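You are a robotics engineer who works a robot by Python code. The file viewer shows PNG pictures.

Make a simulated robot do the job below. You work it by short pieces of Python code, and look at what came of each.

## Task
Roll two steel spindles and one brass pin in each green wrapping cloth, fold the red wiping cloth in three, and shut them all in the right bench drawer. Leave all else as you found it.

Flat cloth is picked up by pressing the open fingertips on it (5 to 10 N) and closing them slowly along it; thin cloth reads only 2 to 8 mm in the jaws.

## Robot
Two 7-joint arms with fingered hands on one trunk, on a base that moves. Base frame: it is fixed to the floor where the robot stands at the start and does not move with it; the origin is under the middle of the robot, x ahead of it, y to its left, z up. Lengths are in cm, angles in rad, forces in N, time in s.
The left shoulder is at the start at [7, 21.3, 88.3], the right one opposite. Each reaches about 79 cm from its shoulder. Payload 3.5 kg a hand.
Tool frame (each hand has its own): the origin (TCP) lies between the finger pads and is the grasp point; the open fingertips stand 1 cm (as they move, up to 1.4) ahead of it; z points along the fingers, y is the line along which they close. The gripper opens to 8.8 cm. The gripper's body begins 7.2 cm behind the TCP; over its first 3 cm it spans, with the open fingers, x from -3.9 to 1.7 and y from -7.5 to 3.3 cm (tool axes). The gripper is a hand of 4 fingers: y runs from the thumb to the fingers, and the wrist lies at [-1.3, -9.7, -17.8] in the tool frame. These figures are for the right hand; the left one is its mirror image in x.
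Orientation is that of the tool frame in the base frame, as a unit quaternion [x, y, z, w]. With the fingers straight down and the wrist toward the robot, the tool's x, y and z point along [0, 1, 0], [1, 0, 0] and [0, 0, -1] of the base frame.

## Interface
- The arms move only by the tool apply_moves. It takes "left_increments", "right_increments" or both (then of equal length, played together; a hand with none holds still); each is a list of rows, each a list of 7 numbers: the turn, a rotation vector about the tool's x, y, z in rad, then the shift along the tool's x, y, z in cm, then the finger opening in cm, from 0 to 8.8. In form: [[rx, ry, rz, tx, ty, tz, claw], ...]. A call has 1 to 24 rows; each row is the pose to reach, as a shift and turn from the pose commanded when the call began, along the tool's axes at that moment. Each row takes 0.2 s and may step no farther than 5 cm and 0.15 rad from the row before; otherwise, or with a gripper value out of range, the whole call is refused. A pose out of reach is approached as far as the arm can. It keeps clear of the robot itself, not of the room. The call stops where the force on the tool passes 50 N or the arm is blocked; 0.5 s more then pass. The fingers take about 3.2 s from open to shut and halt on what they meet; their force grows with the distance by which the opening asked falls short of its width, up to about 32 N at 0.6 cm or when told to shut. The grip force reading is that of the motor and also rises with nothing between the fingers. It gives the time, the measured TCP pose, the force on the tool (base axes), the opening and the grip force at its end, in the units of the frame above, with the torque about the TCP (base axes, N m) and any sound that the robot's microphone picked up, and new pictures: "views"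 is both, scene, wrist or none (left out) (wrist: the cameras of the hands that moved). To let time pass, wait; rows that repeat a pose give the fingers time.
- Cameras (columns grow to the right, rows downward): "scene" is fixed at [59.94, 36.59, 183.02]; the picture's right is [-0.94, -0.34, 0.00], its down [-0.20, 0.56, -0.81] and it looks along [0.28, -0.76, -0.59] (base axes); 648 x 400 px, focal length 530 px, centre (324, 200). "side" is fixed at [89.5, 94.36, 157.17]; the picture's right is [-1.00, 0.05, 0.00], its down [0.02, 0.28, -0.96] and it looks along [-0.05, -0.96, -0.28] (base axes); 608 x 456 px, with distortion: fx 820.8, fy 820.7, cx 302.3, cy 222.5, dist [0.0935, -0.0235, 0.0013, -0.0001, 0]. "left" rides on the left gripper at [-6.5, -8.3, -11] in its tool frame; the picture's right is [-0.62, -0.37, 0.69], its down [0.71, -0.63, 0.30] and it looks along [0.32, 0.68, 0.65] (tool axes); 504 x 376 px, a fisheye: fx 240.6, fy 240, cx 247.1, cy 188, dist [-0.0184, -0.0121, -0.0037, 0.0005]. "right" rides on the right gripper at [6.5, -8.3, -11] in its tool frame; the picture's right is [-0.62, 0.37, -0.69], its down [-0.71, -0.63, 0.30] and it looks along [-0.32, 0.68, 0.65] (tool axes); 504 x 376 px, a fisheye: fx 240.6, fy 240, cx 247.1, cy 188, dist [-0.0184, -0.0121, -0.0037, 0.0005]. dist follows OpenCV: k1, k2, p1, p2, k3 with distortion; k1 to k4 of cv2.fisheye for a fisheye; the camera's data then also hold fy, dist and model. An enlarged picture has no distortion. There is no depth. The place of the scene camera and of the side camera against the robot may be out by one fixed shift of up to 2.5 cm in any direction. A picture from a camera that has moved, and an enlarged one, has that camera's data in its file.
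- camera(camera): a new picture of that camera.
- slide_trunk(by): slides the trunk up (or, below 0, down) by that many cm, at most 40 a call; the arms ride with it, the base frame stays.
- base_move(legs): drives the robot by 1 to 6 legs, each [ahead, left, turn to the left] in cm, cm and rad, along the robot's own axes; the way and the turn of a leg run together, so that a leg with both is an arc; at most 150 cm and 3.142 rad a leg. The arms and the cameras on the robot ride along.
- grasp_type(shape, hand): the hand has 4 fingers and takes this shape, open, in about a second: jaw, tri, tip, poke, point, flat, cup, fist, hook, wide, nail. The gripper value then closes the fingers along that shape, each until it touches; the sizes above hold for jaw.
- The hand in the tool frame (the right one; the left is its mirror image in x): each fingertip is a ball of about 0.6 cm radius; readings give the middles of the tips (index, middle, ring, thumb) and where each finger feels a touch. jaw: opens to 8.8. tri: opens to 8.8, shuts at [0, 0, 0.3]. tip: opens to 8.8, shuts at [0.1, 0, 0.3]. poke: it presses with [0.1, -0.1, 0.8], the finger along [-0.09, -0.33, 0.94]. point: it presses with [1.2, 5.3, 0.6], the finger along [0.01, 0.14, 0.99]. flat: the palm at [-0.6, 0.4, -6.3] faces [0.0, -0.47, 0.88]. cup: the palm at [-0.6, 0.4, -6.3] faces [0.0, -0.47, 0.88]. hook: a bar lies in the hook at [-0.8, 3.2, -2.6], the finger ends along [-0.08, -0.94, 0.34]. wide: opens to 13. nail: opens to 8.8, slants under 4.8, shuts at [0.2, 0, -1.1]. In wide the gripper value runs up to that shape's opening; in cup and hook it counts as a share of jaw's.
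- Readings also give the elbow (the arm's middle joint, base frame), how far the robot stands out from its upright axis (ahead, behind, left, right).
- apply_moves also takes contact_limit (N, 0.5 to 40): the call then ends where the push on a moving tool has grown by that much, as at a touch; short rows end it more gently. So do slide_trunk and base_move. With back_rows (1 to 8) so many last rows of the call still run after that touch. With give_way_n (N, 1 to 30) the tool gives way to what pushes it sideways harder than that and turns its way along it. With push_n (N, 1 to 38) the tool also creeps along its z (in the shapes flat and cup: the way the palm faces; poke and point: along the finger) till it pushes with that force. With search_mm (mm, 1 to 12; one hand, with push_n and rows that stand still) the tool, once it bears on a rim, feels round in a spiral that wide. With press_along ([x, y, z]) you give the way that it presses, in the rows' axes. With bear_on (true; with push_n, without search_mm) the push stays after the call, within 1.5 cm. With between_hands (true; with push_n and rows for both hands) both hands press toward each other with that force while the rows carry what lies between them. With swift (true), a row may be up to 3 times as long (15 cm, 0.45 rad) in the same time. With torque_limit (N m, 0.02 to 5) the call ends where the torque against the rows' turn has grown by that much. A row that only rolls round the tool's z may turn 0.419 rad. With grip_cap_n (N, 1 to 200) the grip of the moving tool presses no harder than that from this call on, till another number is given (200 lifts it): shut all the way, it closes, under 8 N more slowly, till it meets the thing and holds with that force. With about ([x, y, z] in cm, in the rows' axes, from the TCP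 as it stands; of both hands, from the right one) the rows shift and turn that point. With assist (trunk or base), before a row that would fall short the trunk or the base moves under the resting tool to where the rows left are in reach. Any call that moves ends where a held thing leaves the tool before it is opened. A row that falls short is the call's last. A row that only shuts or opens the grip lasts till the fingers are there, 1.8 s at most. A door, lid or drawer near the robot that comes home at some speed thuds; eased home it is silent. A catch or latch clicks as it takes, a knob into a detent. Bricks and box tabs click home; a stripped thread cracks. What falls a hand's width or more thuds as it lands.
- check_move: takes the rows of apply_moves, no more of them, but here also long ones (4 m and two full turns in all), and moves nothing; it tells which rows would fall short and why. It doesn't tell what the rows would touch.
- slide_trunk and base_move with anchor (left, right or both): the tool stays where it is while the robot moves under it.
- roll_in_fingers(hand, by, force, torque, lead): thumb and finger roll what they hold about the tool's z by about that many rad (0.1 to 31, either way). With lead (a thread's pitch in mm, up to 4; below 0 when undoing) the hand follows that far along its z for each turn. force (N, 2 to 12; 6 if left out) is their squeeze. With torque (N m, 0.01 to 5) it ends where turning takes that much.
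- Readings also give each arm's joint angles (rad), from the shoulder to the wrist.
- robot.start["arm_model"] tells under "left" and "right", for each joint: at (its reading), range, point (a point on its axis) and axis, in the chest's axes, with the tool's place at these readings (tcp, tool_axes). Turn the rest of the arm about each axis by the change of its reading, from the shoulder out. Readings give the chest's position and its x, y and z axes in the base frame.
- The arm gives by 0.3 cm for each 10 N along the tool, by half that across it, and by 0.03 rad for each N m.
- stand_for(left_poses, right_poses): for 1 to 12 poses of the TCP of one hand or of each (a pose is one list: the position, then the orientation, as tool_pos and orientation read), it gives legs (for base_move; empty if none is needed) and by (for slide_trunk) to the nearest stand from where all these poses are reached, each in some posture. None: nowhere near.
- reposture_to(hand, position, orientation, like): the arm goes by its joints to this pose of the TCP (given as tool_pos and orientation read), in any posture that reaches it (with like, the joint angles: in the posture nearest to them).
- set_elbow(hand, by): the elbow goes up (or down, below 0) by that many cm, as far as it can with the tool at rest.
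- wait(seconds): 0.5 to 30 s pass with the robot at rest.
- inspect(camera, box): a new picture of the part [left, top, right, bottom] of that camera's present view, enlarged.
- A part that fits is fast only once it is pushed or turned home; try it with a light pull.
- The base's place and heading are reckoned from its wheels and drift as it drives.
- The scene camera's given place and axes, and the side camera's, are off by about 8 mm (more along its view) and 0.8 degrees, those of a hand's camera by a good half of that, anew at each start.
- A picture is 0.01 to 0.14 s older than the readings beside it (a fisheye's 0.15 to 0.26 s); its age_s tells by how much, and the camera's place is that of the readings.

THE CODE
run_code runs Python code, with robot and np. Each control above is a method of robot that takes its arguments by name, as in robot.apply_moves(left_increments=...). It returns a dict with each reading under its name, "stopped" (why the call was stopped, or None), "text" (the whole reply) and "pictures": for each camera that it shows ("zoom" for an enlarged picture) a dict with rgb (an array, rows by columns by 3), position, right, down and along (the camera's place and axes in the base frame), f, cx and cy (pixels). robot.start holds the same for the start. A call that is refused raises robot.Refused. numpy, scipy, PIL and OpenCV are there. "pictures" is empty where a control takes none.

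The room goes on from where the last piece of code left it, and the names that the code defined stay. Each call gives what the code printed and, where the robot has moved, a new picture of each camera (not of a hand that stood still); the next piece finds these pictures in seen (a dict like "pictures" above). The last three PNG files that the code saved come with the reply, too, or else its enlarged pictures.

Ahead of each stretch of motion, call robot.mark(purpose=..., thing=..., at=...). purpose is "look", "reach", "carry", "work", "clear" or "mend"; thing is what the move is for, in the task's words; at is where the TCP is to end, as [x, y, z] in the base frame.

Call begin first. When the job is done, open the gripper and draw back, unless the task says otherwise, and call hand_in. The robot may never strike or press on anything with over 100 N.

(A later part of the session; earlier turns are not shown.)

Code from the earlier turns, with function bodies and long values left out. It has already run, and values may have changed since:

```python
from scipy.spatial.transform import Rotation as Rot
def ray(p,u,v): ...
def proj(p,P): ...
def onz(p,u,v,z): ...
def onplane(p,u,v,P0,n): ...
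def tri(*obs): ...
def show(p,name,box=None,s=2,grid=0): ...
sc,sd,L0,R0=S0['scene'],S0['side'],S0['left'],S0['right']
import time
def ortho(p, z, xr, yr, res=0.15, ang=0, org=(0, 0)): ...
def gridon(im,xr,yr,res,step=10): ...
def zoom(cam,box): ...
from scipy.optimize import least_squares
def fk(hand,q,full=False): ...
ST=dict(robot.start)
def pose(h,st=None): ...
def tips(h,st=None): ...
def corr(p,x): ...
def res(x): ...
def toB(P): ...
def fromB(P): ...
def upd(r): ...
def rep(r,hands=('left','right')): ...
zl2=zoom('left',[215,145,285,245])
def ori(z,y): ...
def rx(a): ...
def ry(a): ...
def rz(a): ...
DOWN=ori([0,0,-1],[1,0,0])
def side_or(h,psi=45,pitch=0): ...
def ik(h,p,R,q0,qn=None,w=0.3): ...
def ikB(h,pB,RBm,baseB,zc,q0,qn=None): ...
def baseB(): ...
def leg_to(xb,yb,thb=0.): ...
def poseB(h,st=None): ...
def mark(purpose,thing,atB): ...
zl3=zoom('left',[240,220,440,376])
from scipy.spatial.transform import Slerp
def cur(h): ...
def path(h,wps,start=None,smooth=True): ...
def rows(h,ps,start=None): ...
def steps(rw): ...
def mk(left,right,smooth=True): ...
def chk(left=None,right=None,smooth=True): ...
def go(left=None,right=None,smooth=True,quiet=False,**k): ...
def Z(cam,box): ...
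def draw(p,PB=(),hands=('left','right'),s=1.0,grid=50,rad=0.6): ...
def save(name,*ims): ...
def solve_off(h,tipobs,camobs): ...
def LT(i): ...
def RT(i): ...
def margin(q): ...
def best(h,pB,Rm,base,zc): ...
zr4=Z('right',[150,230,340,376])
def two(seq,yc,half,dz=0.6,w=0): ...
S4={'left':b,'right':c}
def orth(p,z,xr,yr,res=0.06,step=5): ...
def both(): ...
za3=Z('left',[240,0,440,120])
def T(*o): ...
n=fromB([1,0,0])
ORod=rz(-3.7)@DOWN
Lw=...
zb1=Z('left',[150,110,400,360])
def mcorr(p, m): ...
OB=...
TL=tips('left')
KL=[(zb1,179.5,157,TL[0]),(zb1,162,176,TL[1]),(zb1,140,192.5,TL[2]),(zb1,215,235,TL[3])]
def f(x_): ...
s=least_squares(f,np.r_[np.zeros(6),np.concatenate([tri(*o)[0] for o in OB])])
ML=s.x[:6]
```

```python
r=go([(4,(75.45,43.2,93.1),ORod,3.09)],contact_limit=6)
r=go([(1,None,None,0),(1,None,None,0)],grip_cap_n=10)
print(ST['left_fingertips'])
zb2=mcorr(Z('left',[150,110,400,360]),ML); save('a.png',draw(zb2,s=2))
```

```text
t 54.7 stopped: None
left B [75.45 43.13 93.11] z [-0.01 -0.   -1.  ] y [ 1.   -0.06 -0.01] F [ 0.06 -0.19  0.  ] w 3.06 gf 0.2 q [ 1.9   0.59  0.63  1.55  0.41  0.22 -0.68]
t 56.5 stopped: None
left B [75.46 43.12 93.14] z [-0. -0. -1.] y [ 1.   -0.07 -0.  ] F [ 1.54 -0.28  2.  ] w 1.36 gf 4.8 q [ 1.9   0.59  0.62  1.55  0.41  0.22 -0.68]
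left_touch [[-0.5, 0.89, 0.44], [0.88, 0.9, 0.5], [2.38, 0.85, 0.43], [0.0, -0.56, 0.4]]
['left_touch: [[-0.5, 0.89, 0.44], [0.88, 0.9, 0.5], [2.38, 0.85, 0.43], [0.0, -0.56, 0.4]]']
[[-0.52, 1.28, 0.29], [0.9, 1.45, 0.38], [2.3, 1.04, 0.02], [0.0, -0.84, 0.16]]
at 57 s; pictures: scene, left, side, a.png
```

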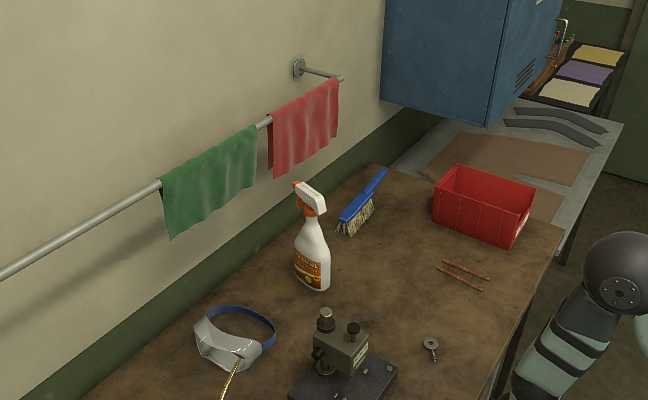

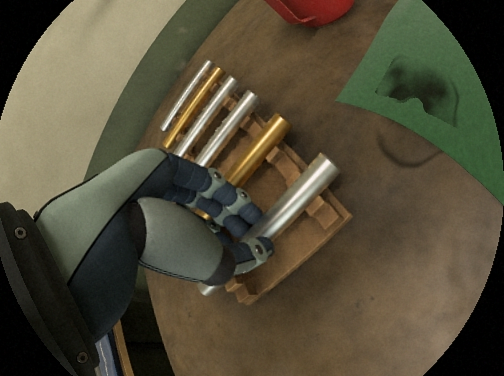

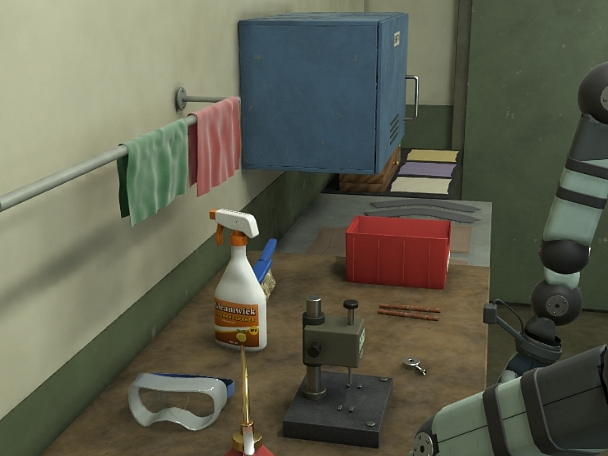

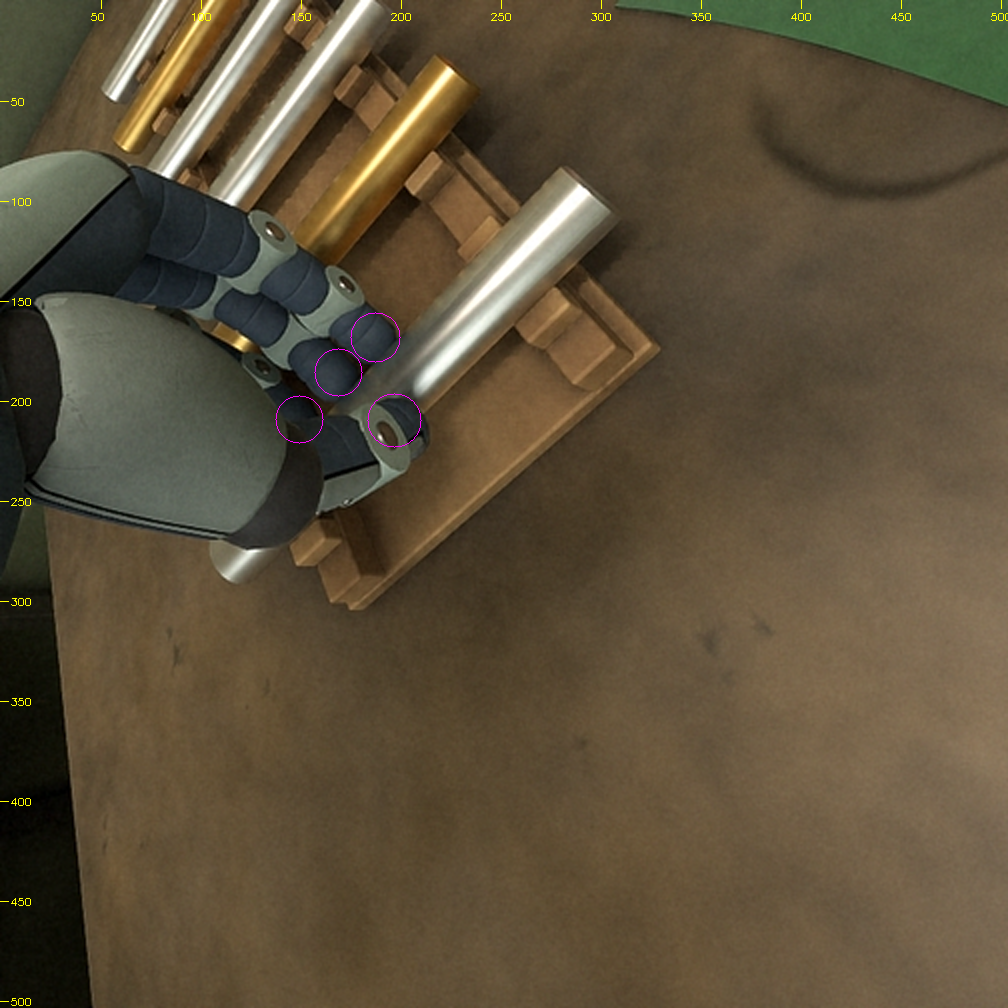

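```python
mark('carry','steel spindle',[70.2,19.6,91.2])
r=go([(4,(75.4,43,96.5),ORod,0),(5,(72.5,31,97),rz(-2)@DOWN,0),(5,(70.2,19.8,93),DOWN,0)])
b,c=both()
zb3=mcorr(Z('left',[150,110,400,360]),ML); save('a.png',draw(zb3,s=1.5),draw(Z('right',[0,120,220,340]),s=1.5))
```

```text
t 57.4 stopped: stopped in row 3 (left hand): the held thing left the tool; the commanded pose is now the measured one
left B [75.47 43.1  95.88] z [-0.  0. -1.] y [ 1.   -0.06 -0.  ] F [ 0.19  0.06 -0.5 ] w 0.75 gf 0.1 q [ 1.96  0.62  0.65  1.59  0.48  0.2  -0.68]
at 57 s; pictures: scene, left, side, a.png
```

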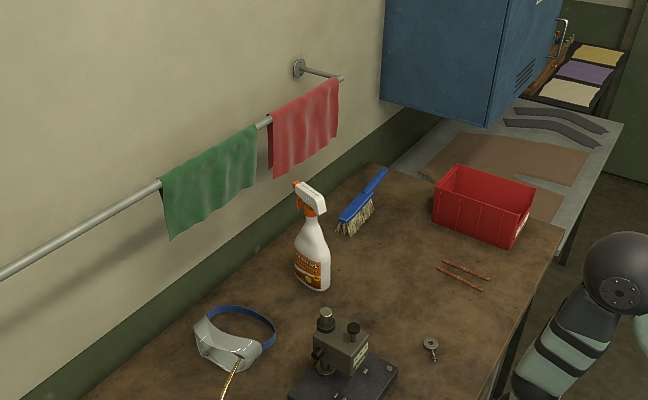

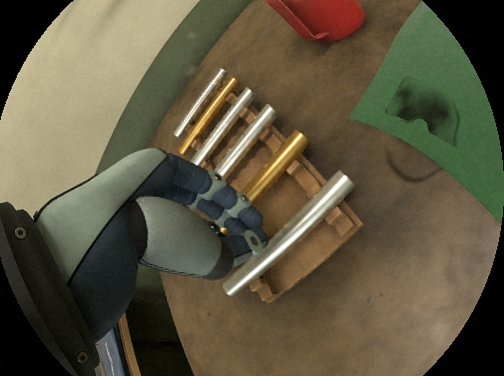

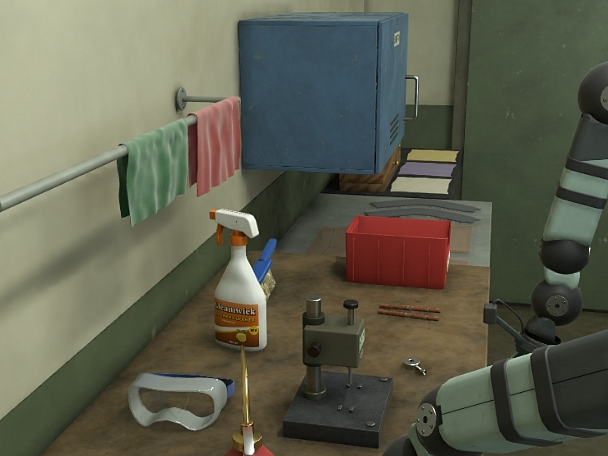

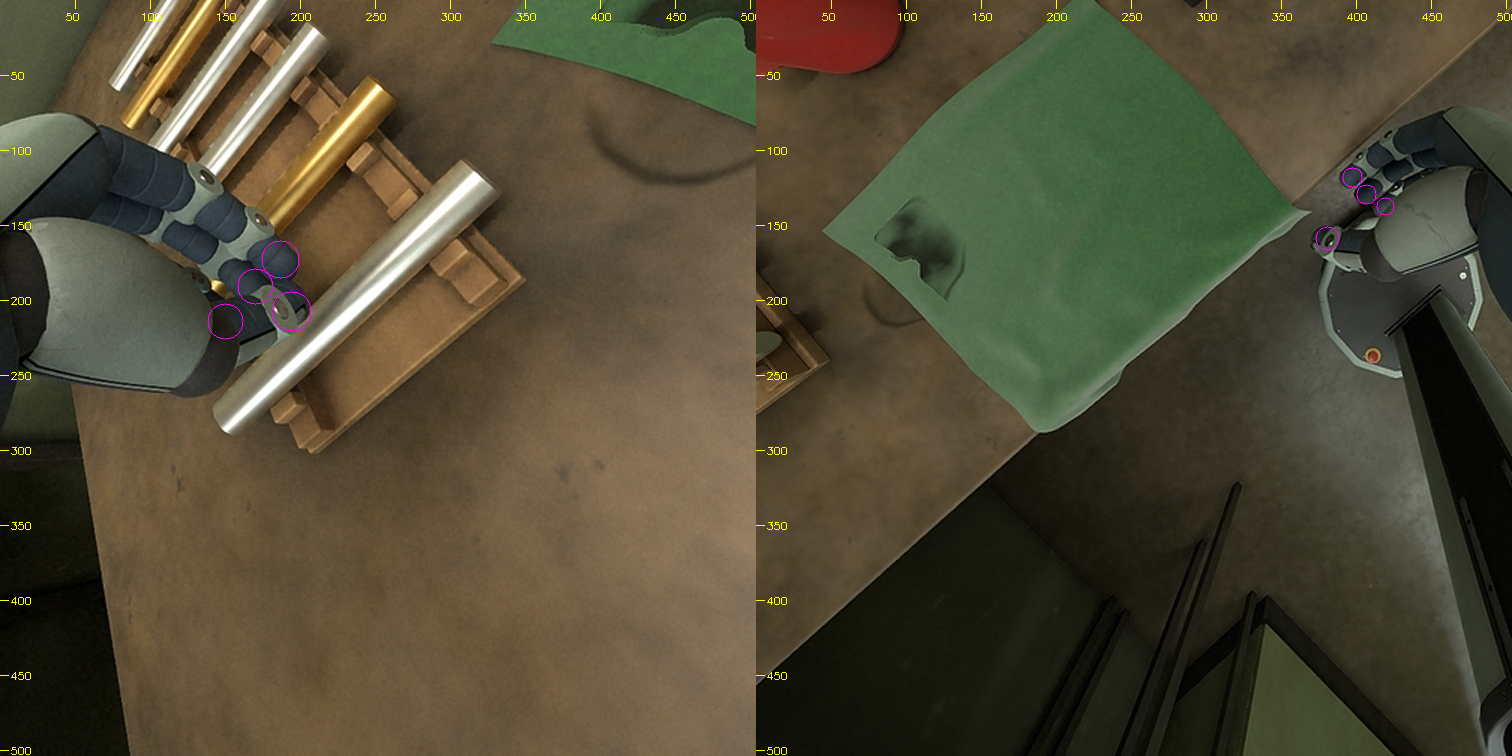

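```python
mark('mend','steel spindle',[75.55,43.1,92.3])
r=go([(4,(75.55,43.1,95.3),ORod,3.0),(4,(75.55,43.1,92.3),ORod,3.0)],contact_limit=6)
r=go([(1,None,None,0),(1,None,None,0)],grip_cap_n=12)
print(ST['left_fingertips'])
```

```text
t 60.0 stopped: None
left B [75.57 43.1  92.26] z [-0.01 -0.   -1.  ] y [ 1.   -0.06 -0.01] F [0.42 0.33 0.  ] w 2.75 gf 0.2 q [ 1.87  0.59  0.64  1.53  0.41  0.23 -0.69]
t 61.5 stopped: None
left B [75.56 43.07 92.19] z [-0.01 -0.   -1.  ] y [ 1.   -0.07 -0.01] F [ 2.56 -0.19  0.1 ] w 0.99 gf 11.9 q [ 1.87  0.59  0.64  1.54  0.41  0.23 -0.69]
left_touch [[-0.5, 0.84, 0.28], [0.82, 0.77, 0.17], [2.26, 0.87, -0.01], [-0.02, -0.74, 0.06]]
['left_touch: [[-0.5, 0.84, 0.28], [0.82, 0.77, 0.17], [2.26, 0.87, -0.01], [-0.02, -0.74, 0.06]]']
[[-0.51, 1.13, 0.32], [0.86, 1.16, 0.45], [2.35, 1.28, -0.04], [0.0, -1.1, 0.23]]
at 62 s; pictures: scene, left, side
```

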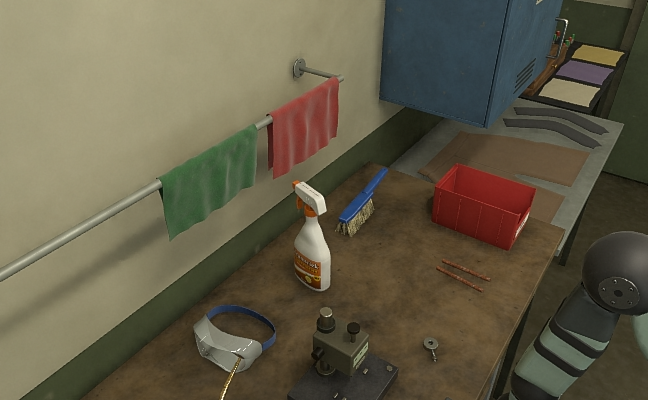

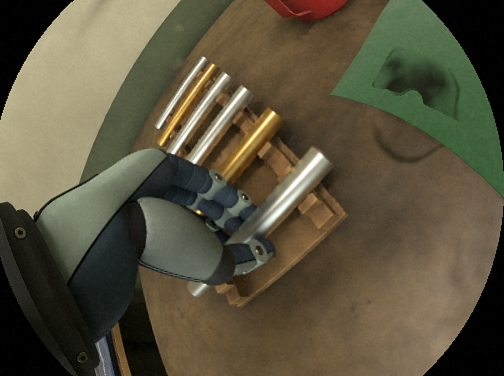

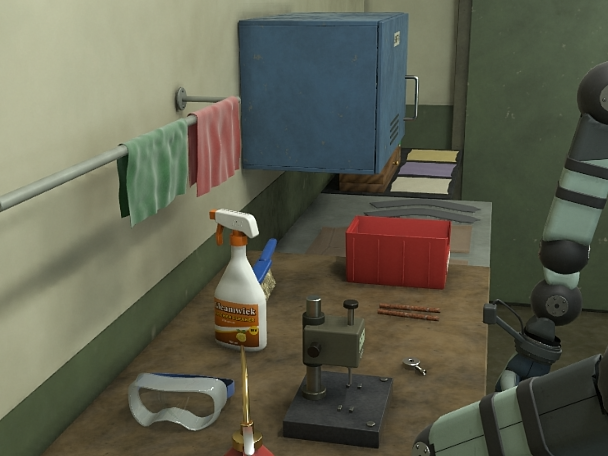

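```python
mark('carry','steel spindle',[70.2,19.6,91.0])
r=go([(4,(75.5,43,96),ORod,0),(5,(72.5,31,96.5),rz(-2)@DOWN,0),(5,(70.2,19.8,92.6),DOWN,0)])
zb3=mcorr(Z('left',[150,110,400,360]),ML); save('a.png',draw(zb3,s=1.5),draw(Z('right',[0,120,220,340]),s=1.5))
```

```text
t 65.3 stopped: None
left B [70.16 19.7  92.77] z [ 0.01  0.   -1.  ] y [1.   0.   0.01] F [ 0.52  0.36 -2.1 ] w 0.95 gf 12.5 q [ 1.8   0.02  0.9   1.55  0.89  0.41 -0.03]
left_touch [[-0.53, 0.86, 0.15], [0.89, 0.77, 0.2], [2.28, 0.67, 0.07], [-0.01, -0.75, 0.12]]
['left_touch: [[-0.53, 0.86, 0.15], [0.89, 0.77, 0.2], [2.28, 0.67, 0.07], [-0.01, -0.75, 0.12]]']
at 65 s; pictures: scene, left, side, a.png
```

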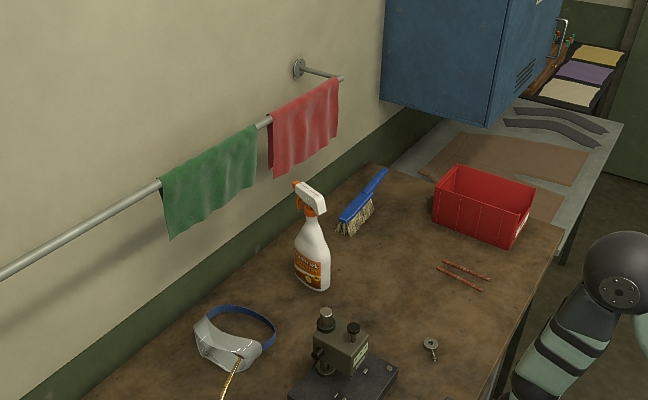

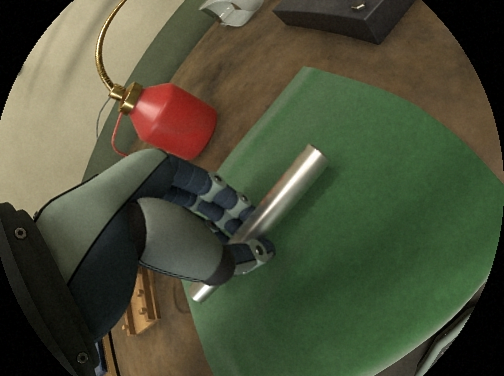

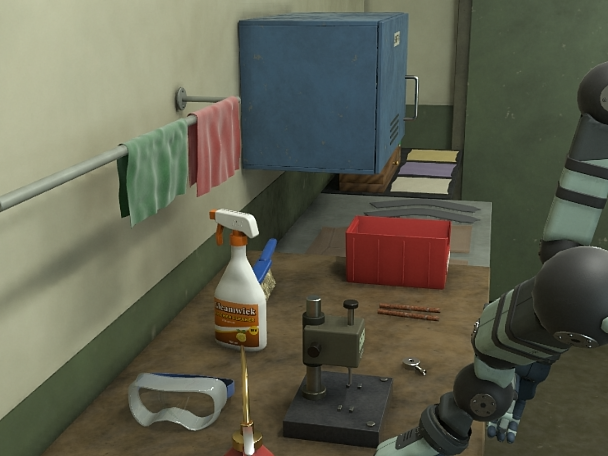

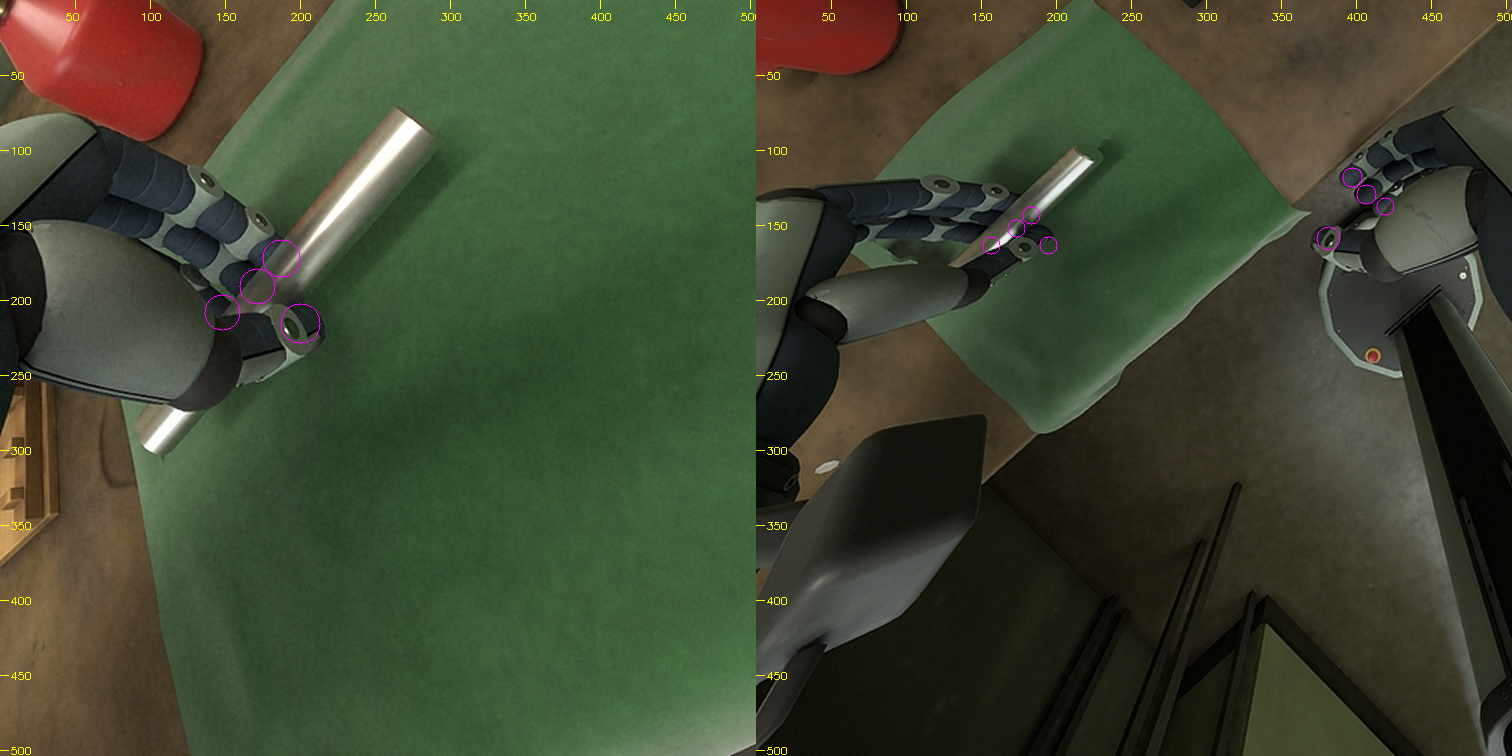

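```python
r=go([(6,(70.2,19.4,90.3),DOWN,0)],contact_limit=3.5)
zb3=mcorr(Z('left',[150,110,400,360]),ML); save('a.png',draw(zb3,s=1.5),draw(Z('right',[0,120,220,340]),s=1.5))
```

```text
t 67.1 stopped: stopped in row 6 (left hand): the force on the tool changed by as much as was asked; the commanded pose now lies on the row's line, as far along as the tool got
left B [70.27 19.49 90.89] z [ 0.  0. -1.] y [ 1. -0.  0.] F [-0.    0.73  0.  ] w 0.95 gf 12.4 q [ 1.76 -0.    0.87  1.51  0.85  0.42 -0.05]
left_touch [[-0.5, 0.79, 0.17], [0.97, 0.77, 0.18], [2.34, 0.76, 0.0], [-0.06, -0.77, 0.15]]
['left_touch: [[-0.5, 0.79, 0.17], [0.97, 0.77, 0.18], [2.34, 0.76, 0.0], [-0.06, -0.77, 0.15]]']
at 67 s; pictures: scene, left, side, a.png
```

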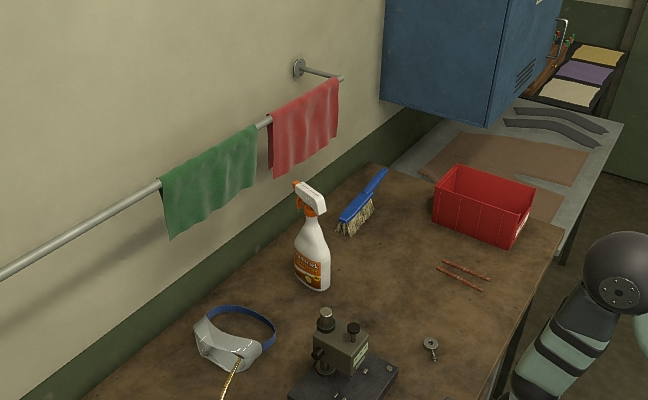

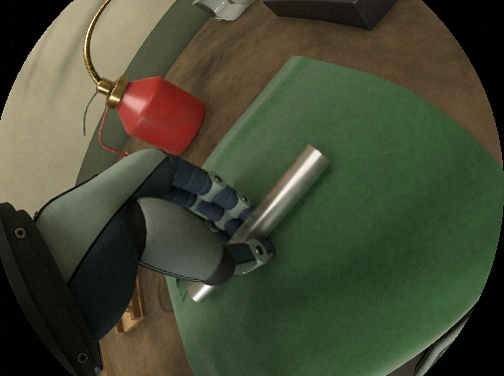

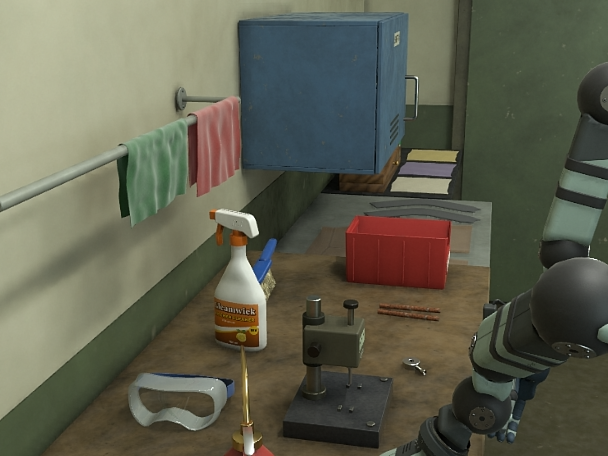

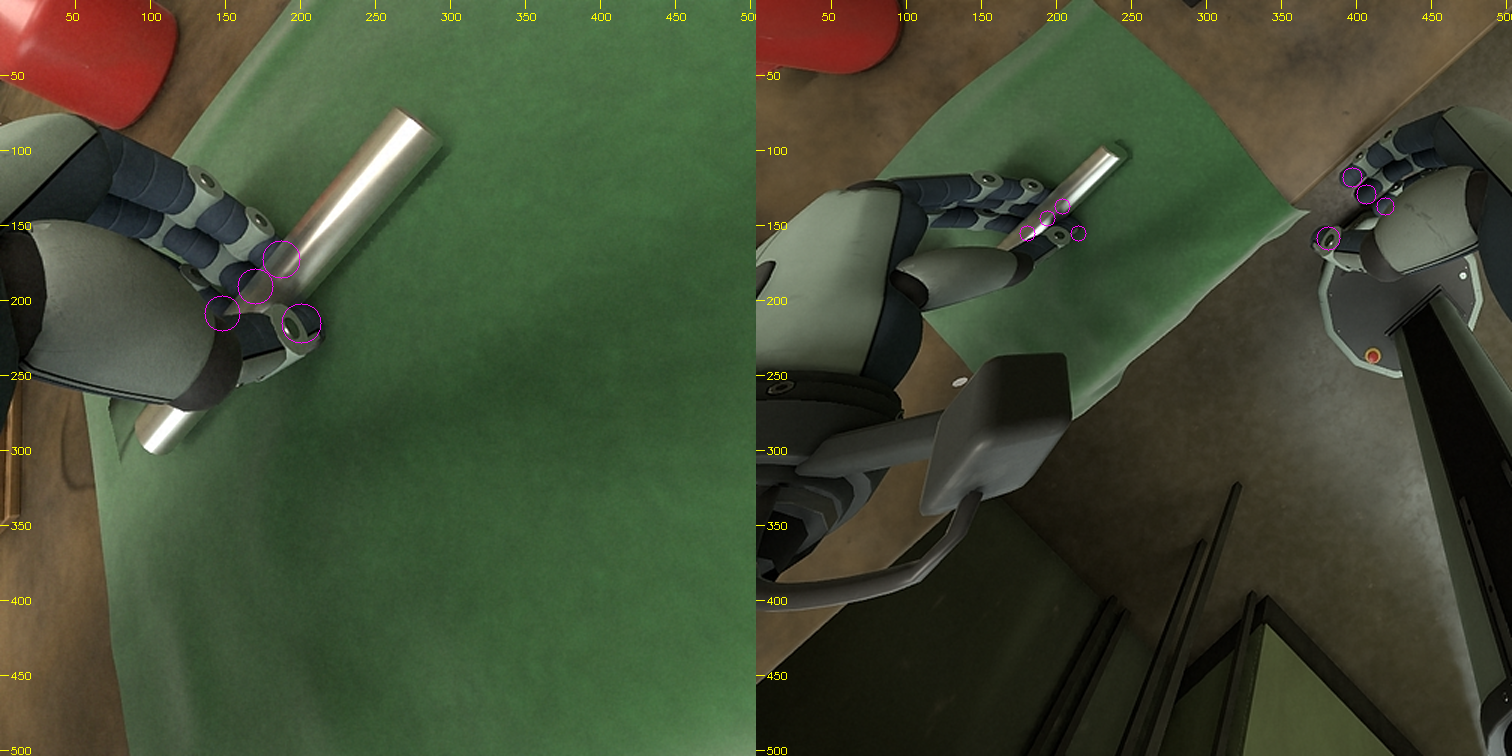

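```python
p0=cur('left')[0]
mark('clear','steel spindle',p0+[0,0,4])
r=go([(4,p0+[0,0,0.1],DOWN,2.6),(1,None,None,2.6),(3,p0+[0,0,3],DOWN,2.6)])
MR=np.zeros(6)
def cam(h,box=None):
    p=Z(h,box) if box else robot.camera(camera=h)['pictures'][h]
    return mcorr(p,ML if h=='left' else MR)
b=cam('left'); time.sleep(1.5); b2=cam('left')
save('c.png',orth(b,90.9,(55,85),(3,37)),orth(b2,90.9,(55,85),(3,37)))
```

```text
t 70.4 stopped: None
left B [70.23 19.57 93.88] z [-0.01 -0.   -1.  ] y [ 1.   -0.   -0.01] F [ 0.08  0.44 -0.4 ] w 2.62 gf 0.1 q [ 1.83  0.02  0.9   1.56  0.89  0.38 -0.03]
at 70 s; pictures: scene, left, side, c.png
```

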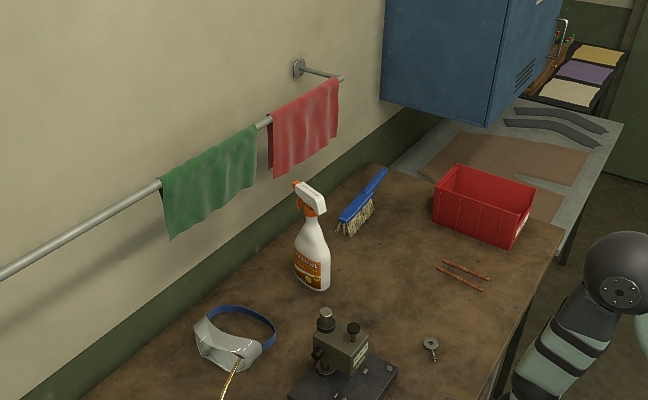

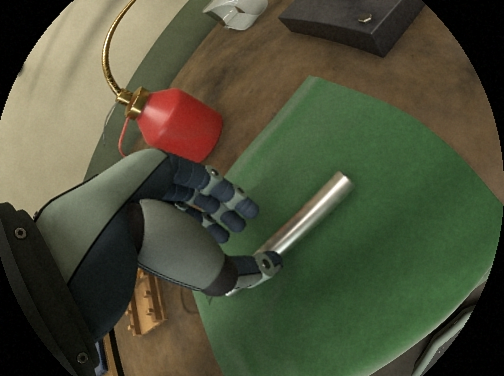

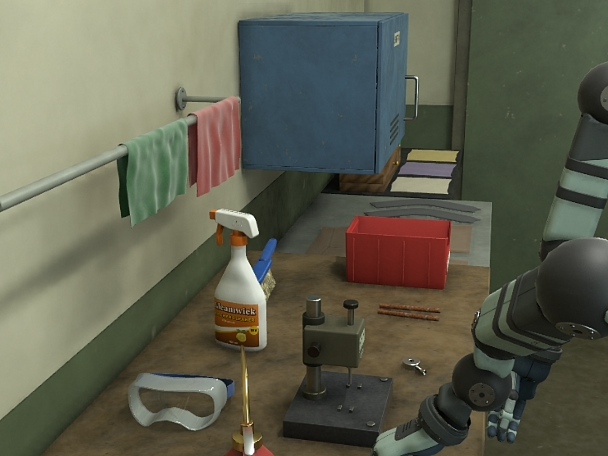

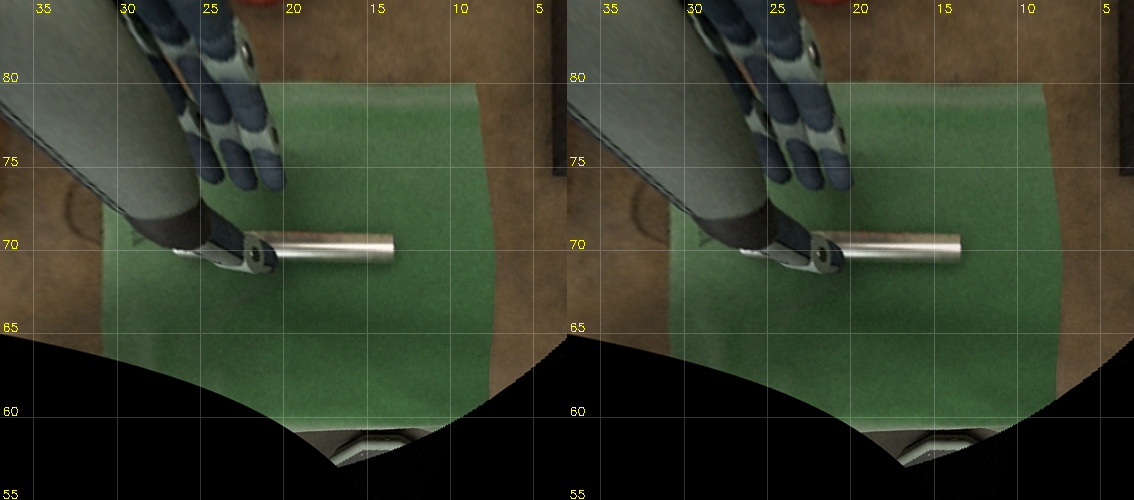

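```python
e2=toB(onz(zb2,228,37,92.35)); e1=toB(onz(zb2,296,95,92.35)); print(e1,e2)
zb1c=mcorr(zb1,ML)
for a_ in[(339,125),(176,282),(275,70),(148,210),(231,32),(200,5),(103,89),(93,65)]: print(toB(onz(zb1c,*a_,92.35)))
def fetch(xr_,yr_,thing,first=6):
    mark('reach',thing,[xr_,yr_,92.3])
    p0=cur('left')[0]
    mid=np.array([min((p0[0]+xr_)/2,76),yr_-7,98.0])
    r=go([(first,mid,rz(-2.5)@DOWN,3.0),(4,(xr_,yr_,96.0),ORod,3.0)],quiet=True)
    r=go([(4,(xr_,yr_,92.3),ORod,3.0)],contact_limit=6,quiet=True)
    if r['stopped']: rep(r,['left']); return r
    r=go([(1,None,None,0),(1,None,None,0)],grip_cap_n=12)
    return r
r=fetch(81.0,42.7,'brass pin')
```

```text
[75.16 36.88 92.35] [80.76 36.57 92.35]
[75.27 36.87 92.35]
[75.86 50.01 92.35]
[80.73 36.5  92.35]
[81.46 49.63 92.35]
[86.27 36.11 92.35]
[91.68 35.72 92.35]
[97.67 48.27 92.35]
[103.11  47.97  92.35]
t 77.2 stopped: None
left B [81.09 42.69 92.3 ] z [ 0. -0. -1.] y [ 1.   -0.07  0.  ] F [3.5 0.5 0. ] w 1.12 gf 11.8 q [ 1.78  0.46  0.64  1.23  0.37  0.06 -0.7 ]
left_touch [[-0.61, 0.8, 0.27], [0.9, 0.76, 0.21], [2.36, 0.84, 0.01], [0.02, -0.79, 0.21]]
['left_touch: [[-0.61, 0.8, 0.27], [0.9, 0.76, 0.21], [2.36, 0.84, 0.01], [0.02, -0.79, 0.21]]']
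at 77 s; pictures: scene, left, side
```

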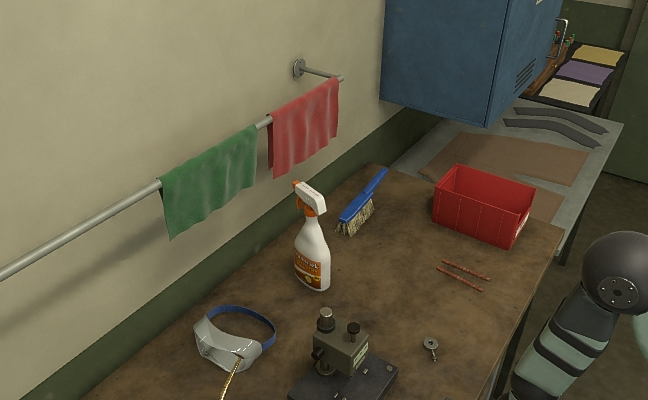

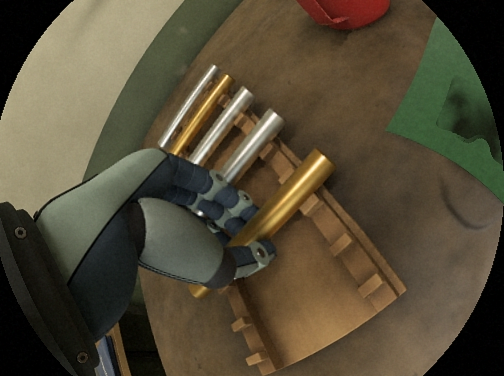

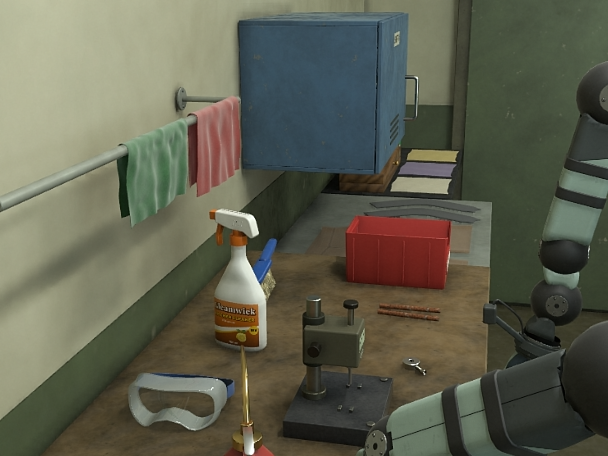

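```python
def place(xp,yp,thing):
    p0=cur('left')[0]
    mark('carry',thing,[xp,yp,90.9])
    r=go([(3,p0+[-0.1,0,3.6],ORod,0),(3,(min(p0[0]-4,79),p0[1]-3,97),rz(-3)@DOWN,0),(4,((xp+75)/2,28,96.5),rz(-1)@DOWN,0),(4,(xp,yp,92.6),DOWN,0)],quiet=True)
    if r['stopped']: rep(r,['left']); return False
    r=go([(5,(xp,yp,90.5),DOWN,0)],contact_limit=3.5)
    p0=cur('left')[0]
    mark('clear',thing,p0+[0,0,3])
    r=go([(3,p0+[-0.2,0,0.1],DOWN,2.2),(1,None,None,2.2),(3,p0+[-0.2,0,3],DOWN,2.2)],quiet=True)
    return True
place(67.15,19.4,'brass pin')
b=cam('left'); save('c.png',orth(b,90.9,(55,85),(3,37),0.04))
```

```text
t 82.9 stopped: stopped in row 5 (left hand): the force on the tool changed by as much as was asked; the commanded pose now lies on the row's line, as far along as the tool got
left B [67.16 19.37 90.87] z [-0.  0. -1.] y [ 1. -0. -0.] F [ 0.04 -0.51 -1.  ] w 1.19 gf 12.2 q [1.78 0.   0.88 1.64 0.91 0.48 0.05]
left_touch [[-0.49, 0.79, 0.2], [0.77, 0.69, 0.19], [2.21, 0.49, 0.01], [-0.1, -0.87, 0.23]]
['left_touch: [[-0.49, 0.79, 0.2], [0.77, 0.69, 0.19], [2.21, 0.49, 0.01], [-0.1, -0.87, 0.23]]']
at 85 s; pictures: scene, left, side, c.png
```

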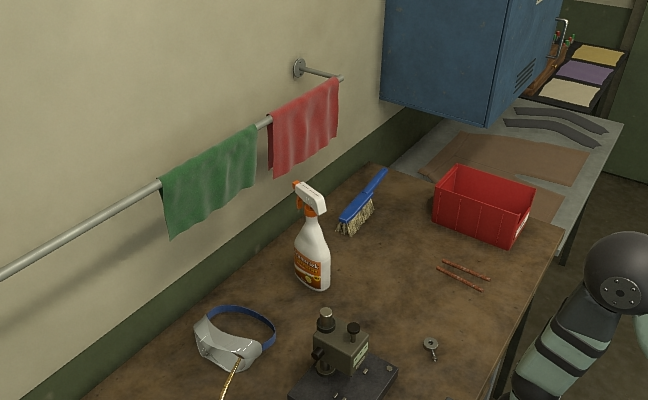

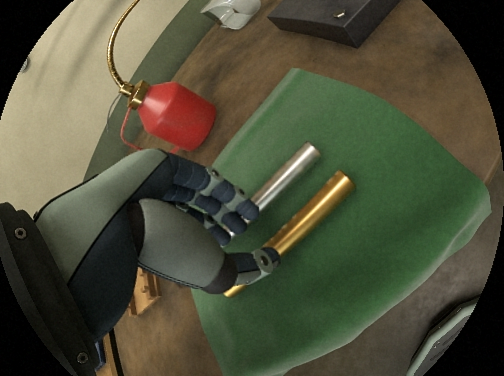

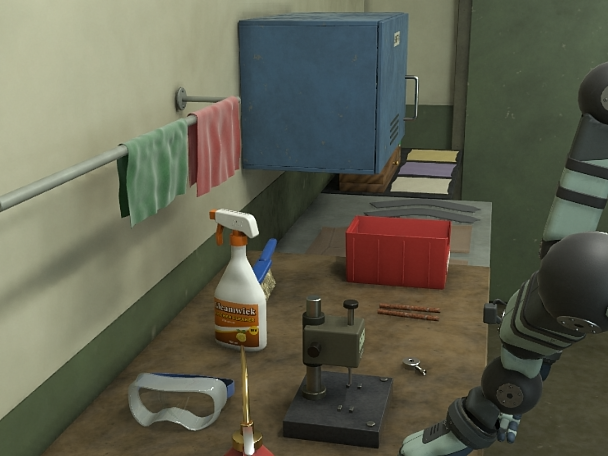

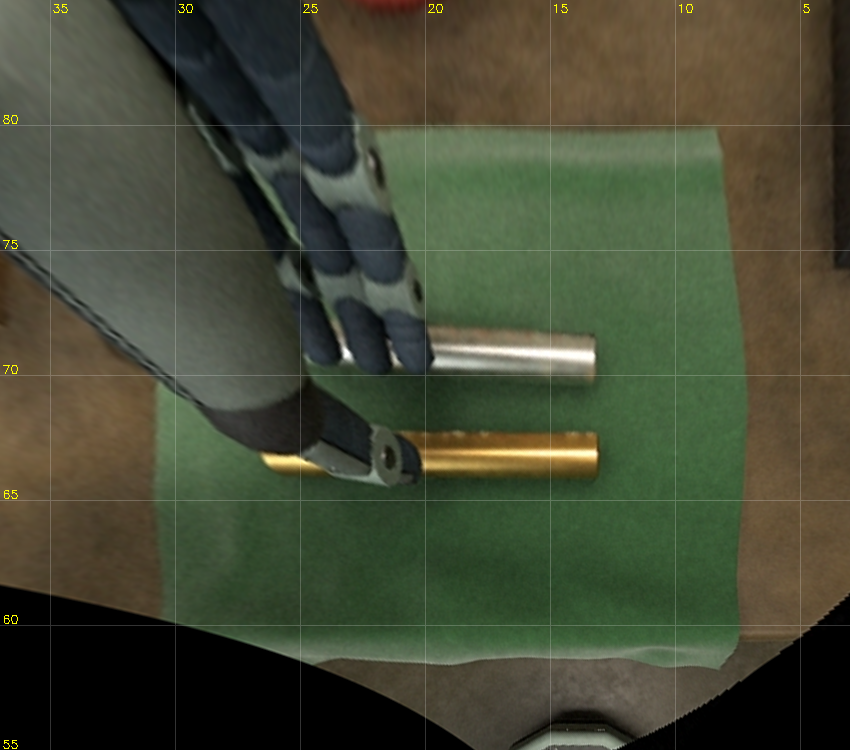

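```python
r=fetch(86.5,42.3,'steel spindle',7)
```

```text
t 92.7 stopped: None
left B [86.5  42.25 92.34] z [ 0. -0. -1.] y [ 1.   -0.06  0.  ] F [ 1.08  0.21 -0.1 ] w 1.16 gf 12.2 q [ 1.64  0.29  0.66  0.8   0.38 -0.18 -0.71]
left_touch [[-0.52, 0.72, 0.2], [0.85, 0.68, 0.28], [2.3, 0.84, -0.05], [-0.02, -0.7, 0.05]]
['left_touch: [[-0.52, 0.72, 0.2], [0.85, 0.68, 0.28], [2.3, 0.84, -0.05], [-0.02, -0.7, 0.05]]']
at 93 s; pictures: scene, left, side
```

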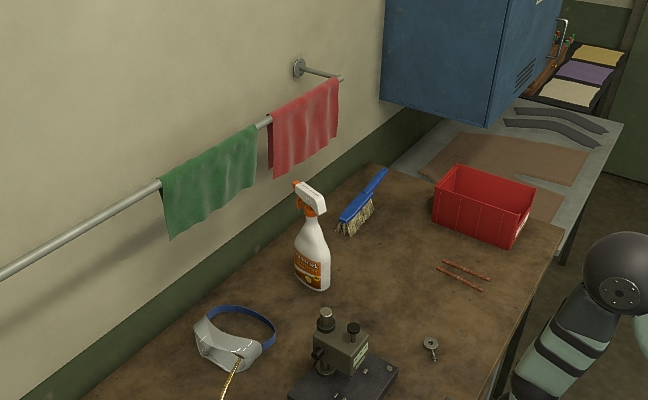

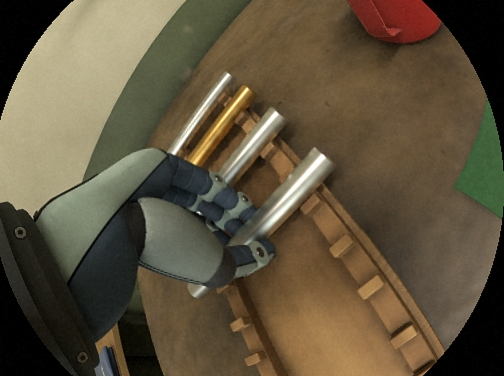

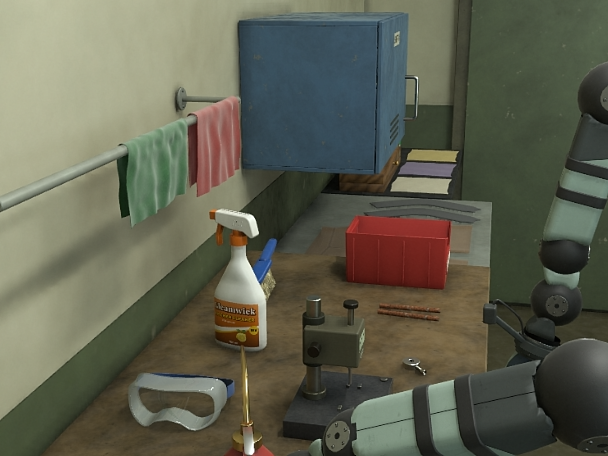

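```python
p0=cur('left')[0]
mark('carry','steel spindle',[65.7,19.4,90.9])
r=go([(3,p0+[-0.1,0,3.6],ORod,0),(4,(78,39,97),rz(-3)@DOWN,0),(4,(68,28,96.5),rz(-1)@DOWN,0),(4,(63.5,19.4,93.2),DOWN,0),(3,(63.4,19.4,91.3),DOWN,0),(6,(65.6,19.4,91.2),DOWN,0)])
b=cam('left'); c=cam('right'); save('c.png',orth(b,90.9,(55,85),(3,37),0.05),orth(c,90.9,(55,85),(3,37),0.05))
```

```text
t 97.9 stopped: None
left B [65.42 19.35 91.44] z [-0.  0. -1.] y [ 1. -0. -0.] F [-0.88  0.16  1.7 ] w 1.12 gf 12.3 q [ 1.8  -0.    0.89  1.71  0.95  0.5   0.13]
left_touch [[-0.49, 0.58, 0.15], [0.82, 0.58, 0.14], [2.29, 0.61, -0.01], [0.08, -0.9, 0.15]]
['left_touch: [[-0.49, 0.58, 0.15], [0.82, 0.58, 0.14], [2.29, 0.61, -0.01], [0.08, -0.9, 0.15]]']
at 98 s; pictures: scene, left, side, c.png
```

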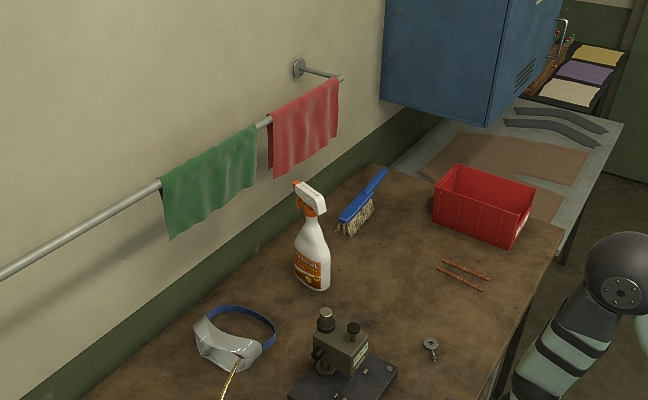

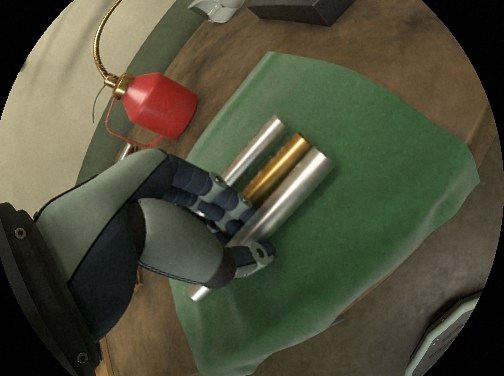

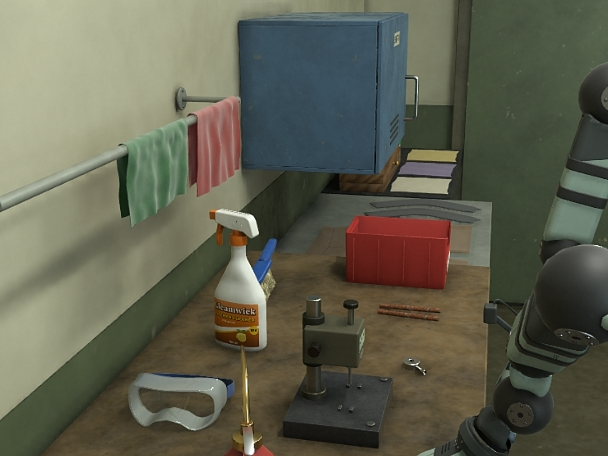

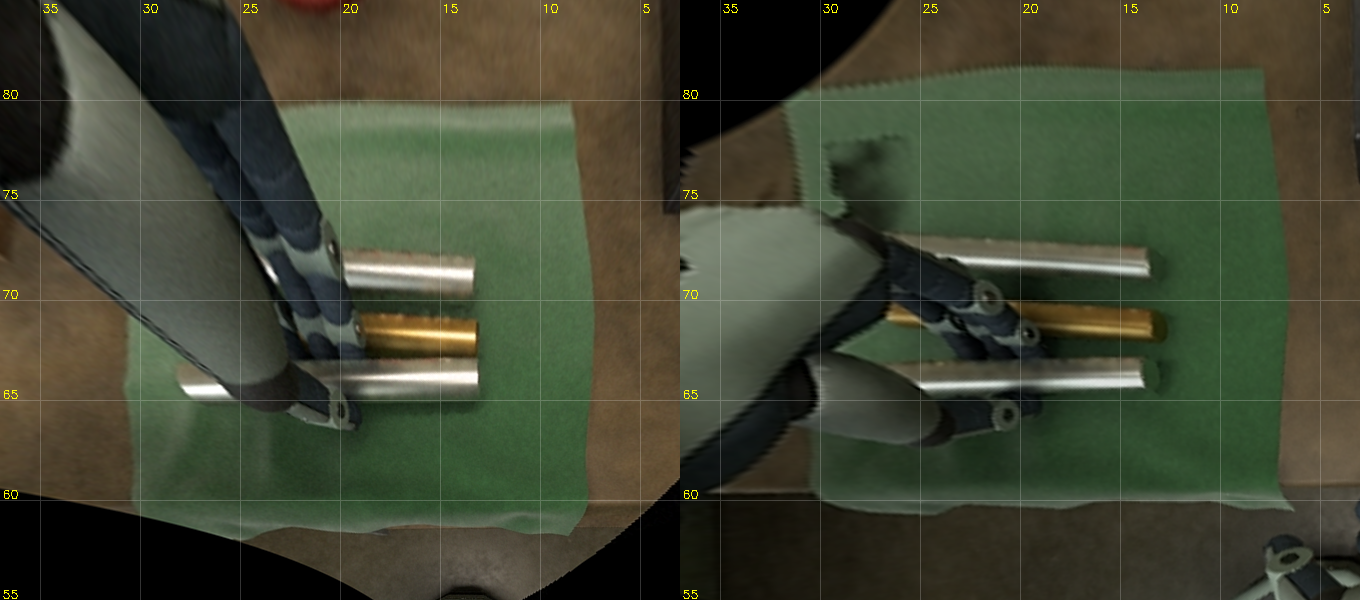

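```python
r=go([(3,(65.2,19.4,90.95),DOWN,0)],quiet=True)
p0=cur('left')[0]; print(p0,ST['left_wrist_force'])
mark('clear','steel spindle',p0+[0,0,3])
r=go([(3,p0+[-0.2,0,0.1],DOWN,2.2),(1,None,None,2.2),(3,p0+[-0.2,0,3],DOWN,2.2)])
b=cam('left'); c=cam('right'); save('c.png',orth(b,90.9,(55,85),(3,37),0.05),orth(c,90.9,(55,85),(3,37),0.05))
zc1=cam('left',[250,230,504,376]); zc2=cam('right',[50,200,230,360]); save('a.png',draw(zc1,s=1.5),draw(zc2,s=1.5))
```

```text
[65.28 19.46 90.87] [0.1, -0.3, 2.7]
t 101.4 stopped: None
left B [65.07 19.54 93.71] z [-0.  0. -1.] y [ 1.    0.01 -0.  ] F [ 0.23  0.28 -0.3 ] w 2.21 gf 0.1 q [1.86 0.01 0.92 1.77 0.99 0.47 0.17]
at 101 s; pictures: scene, left, side, c.png, a.png
```

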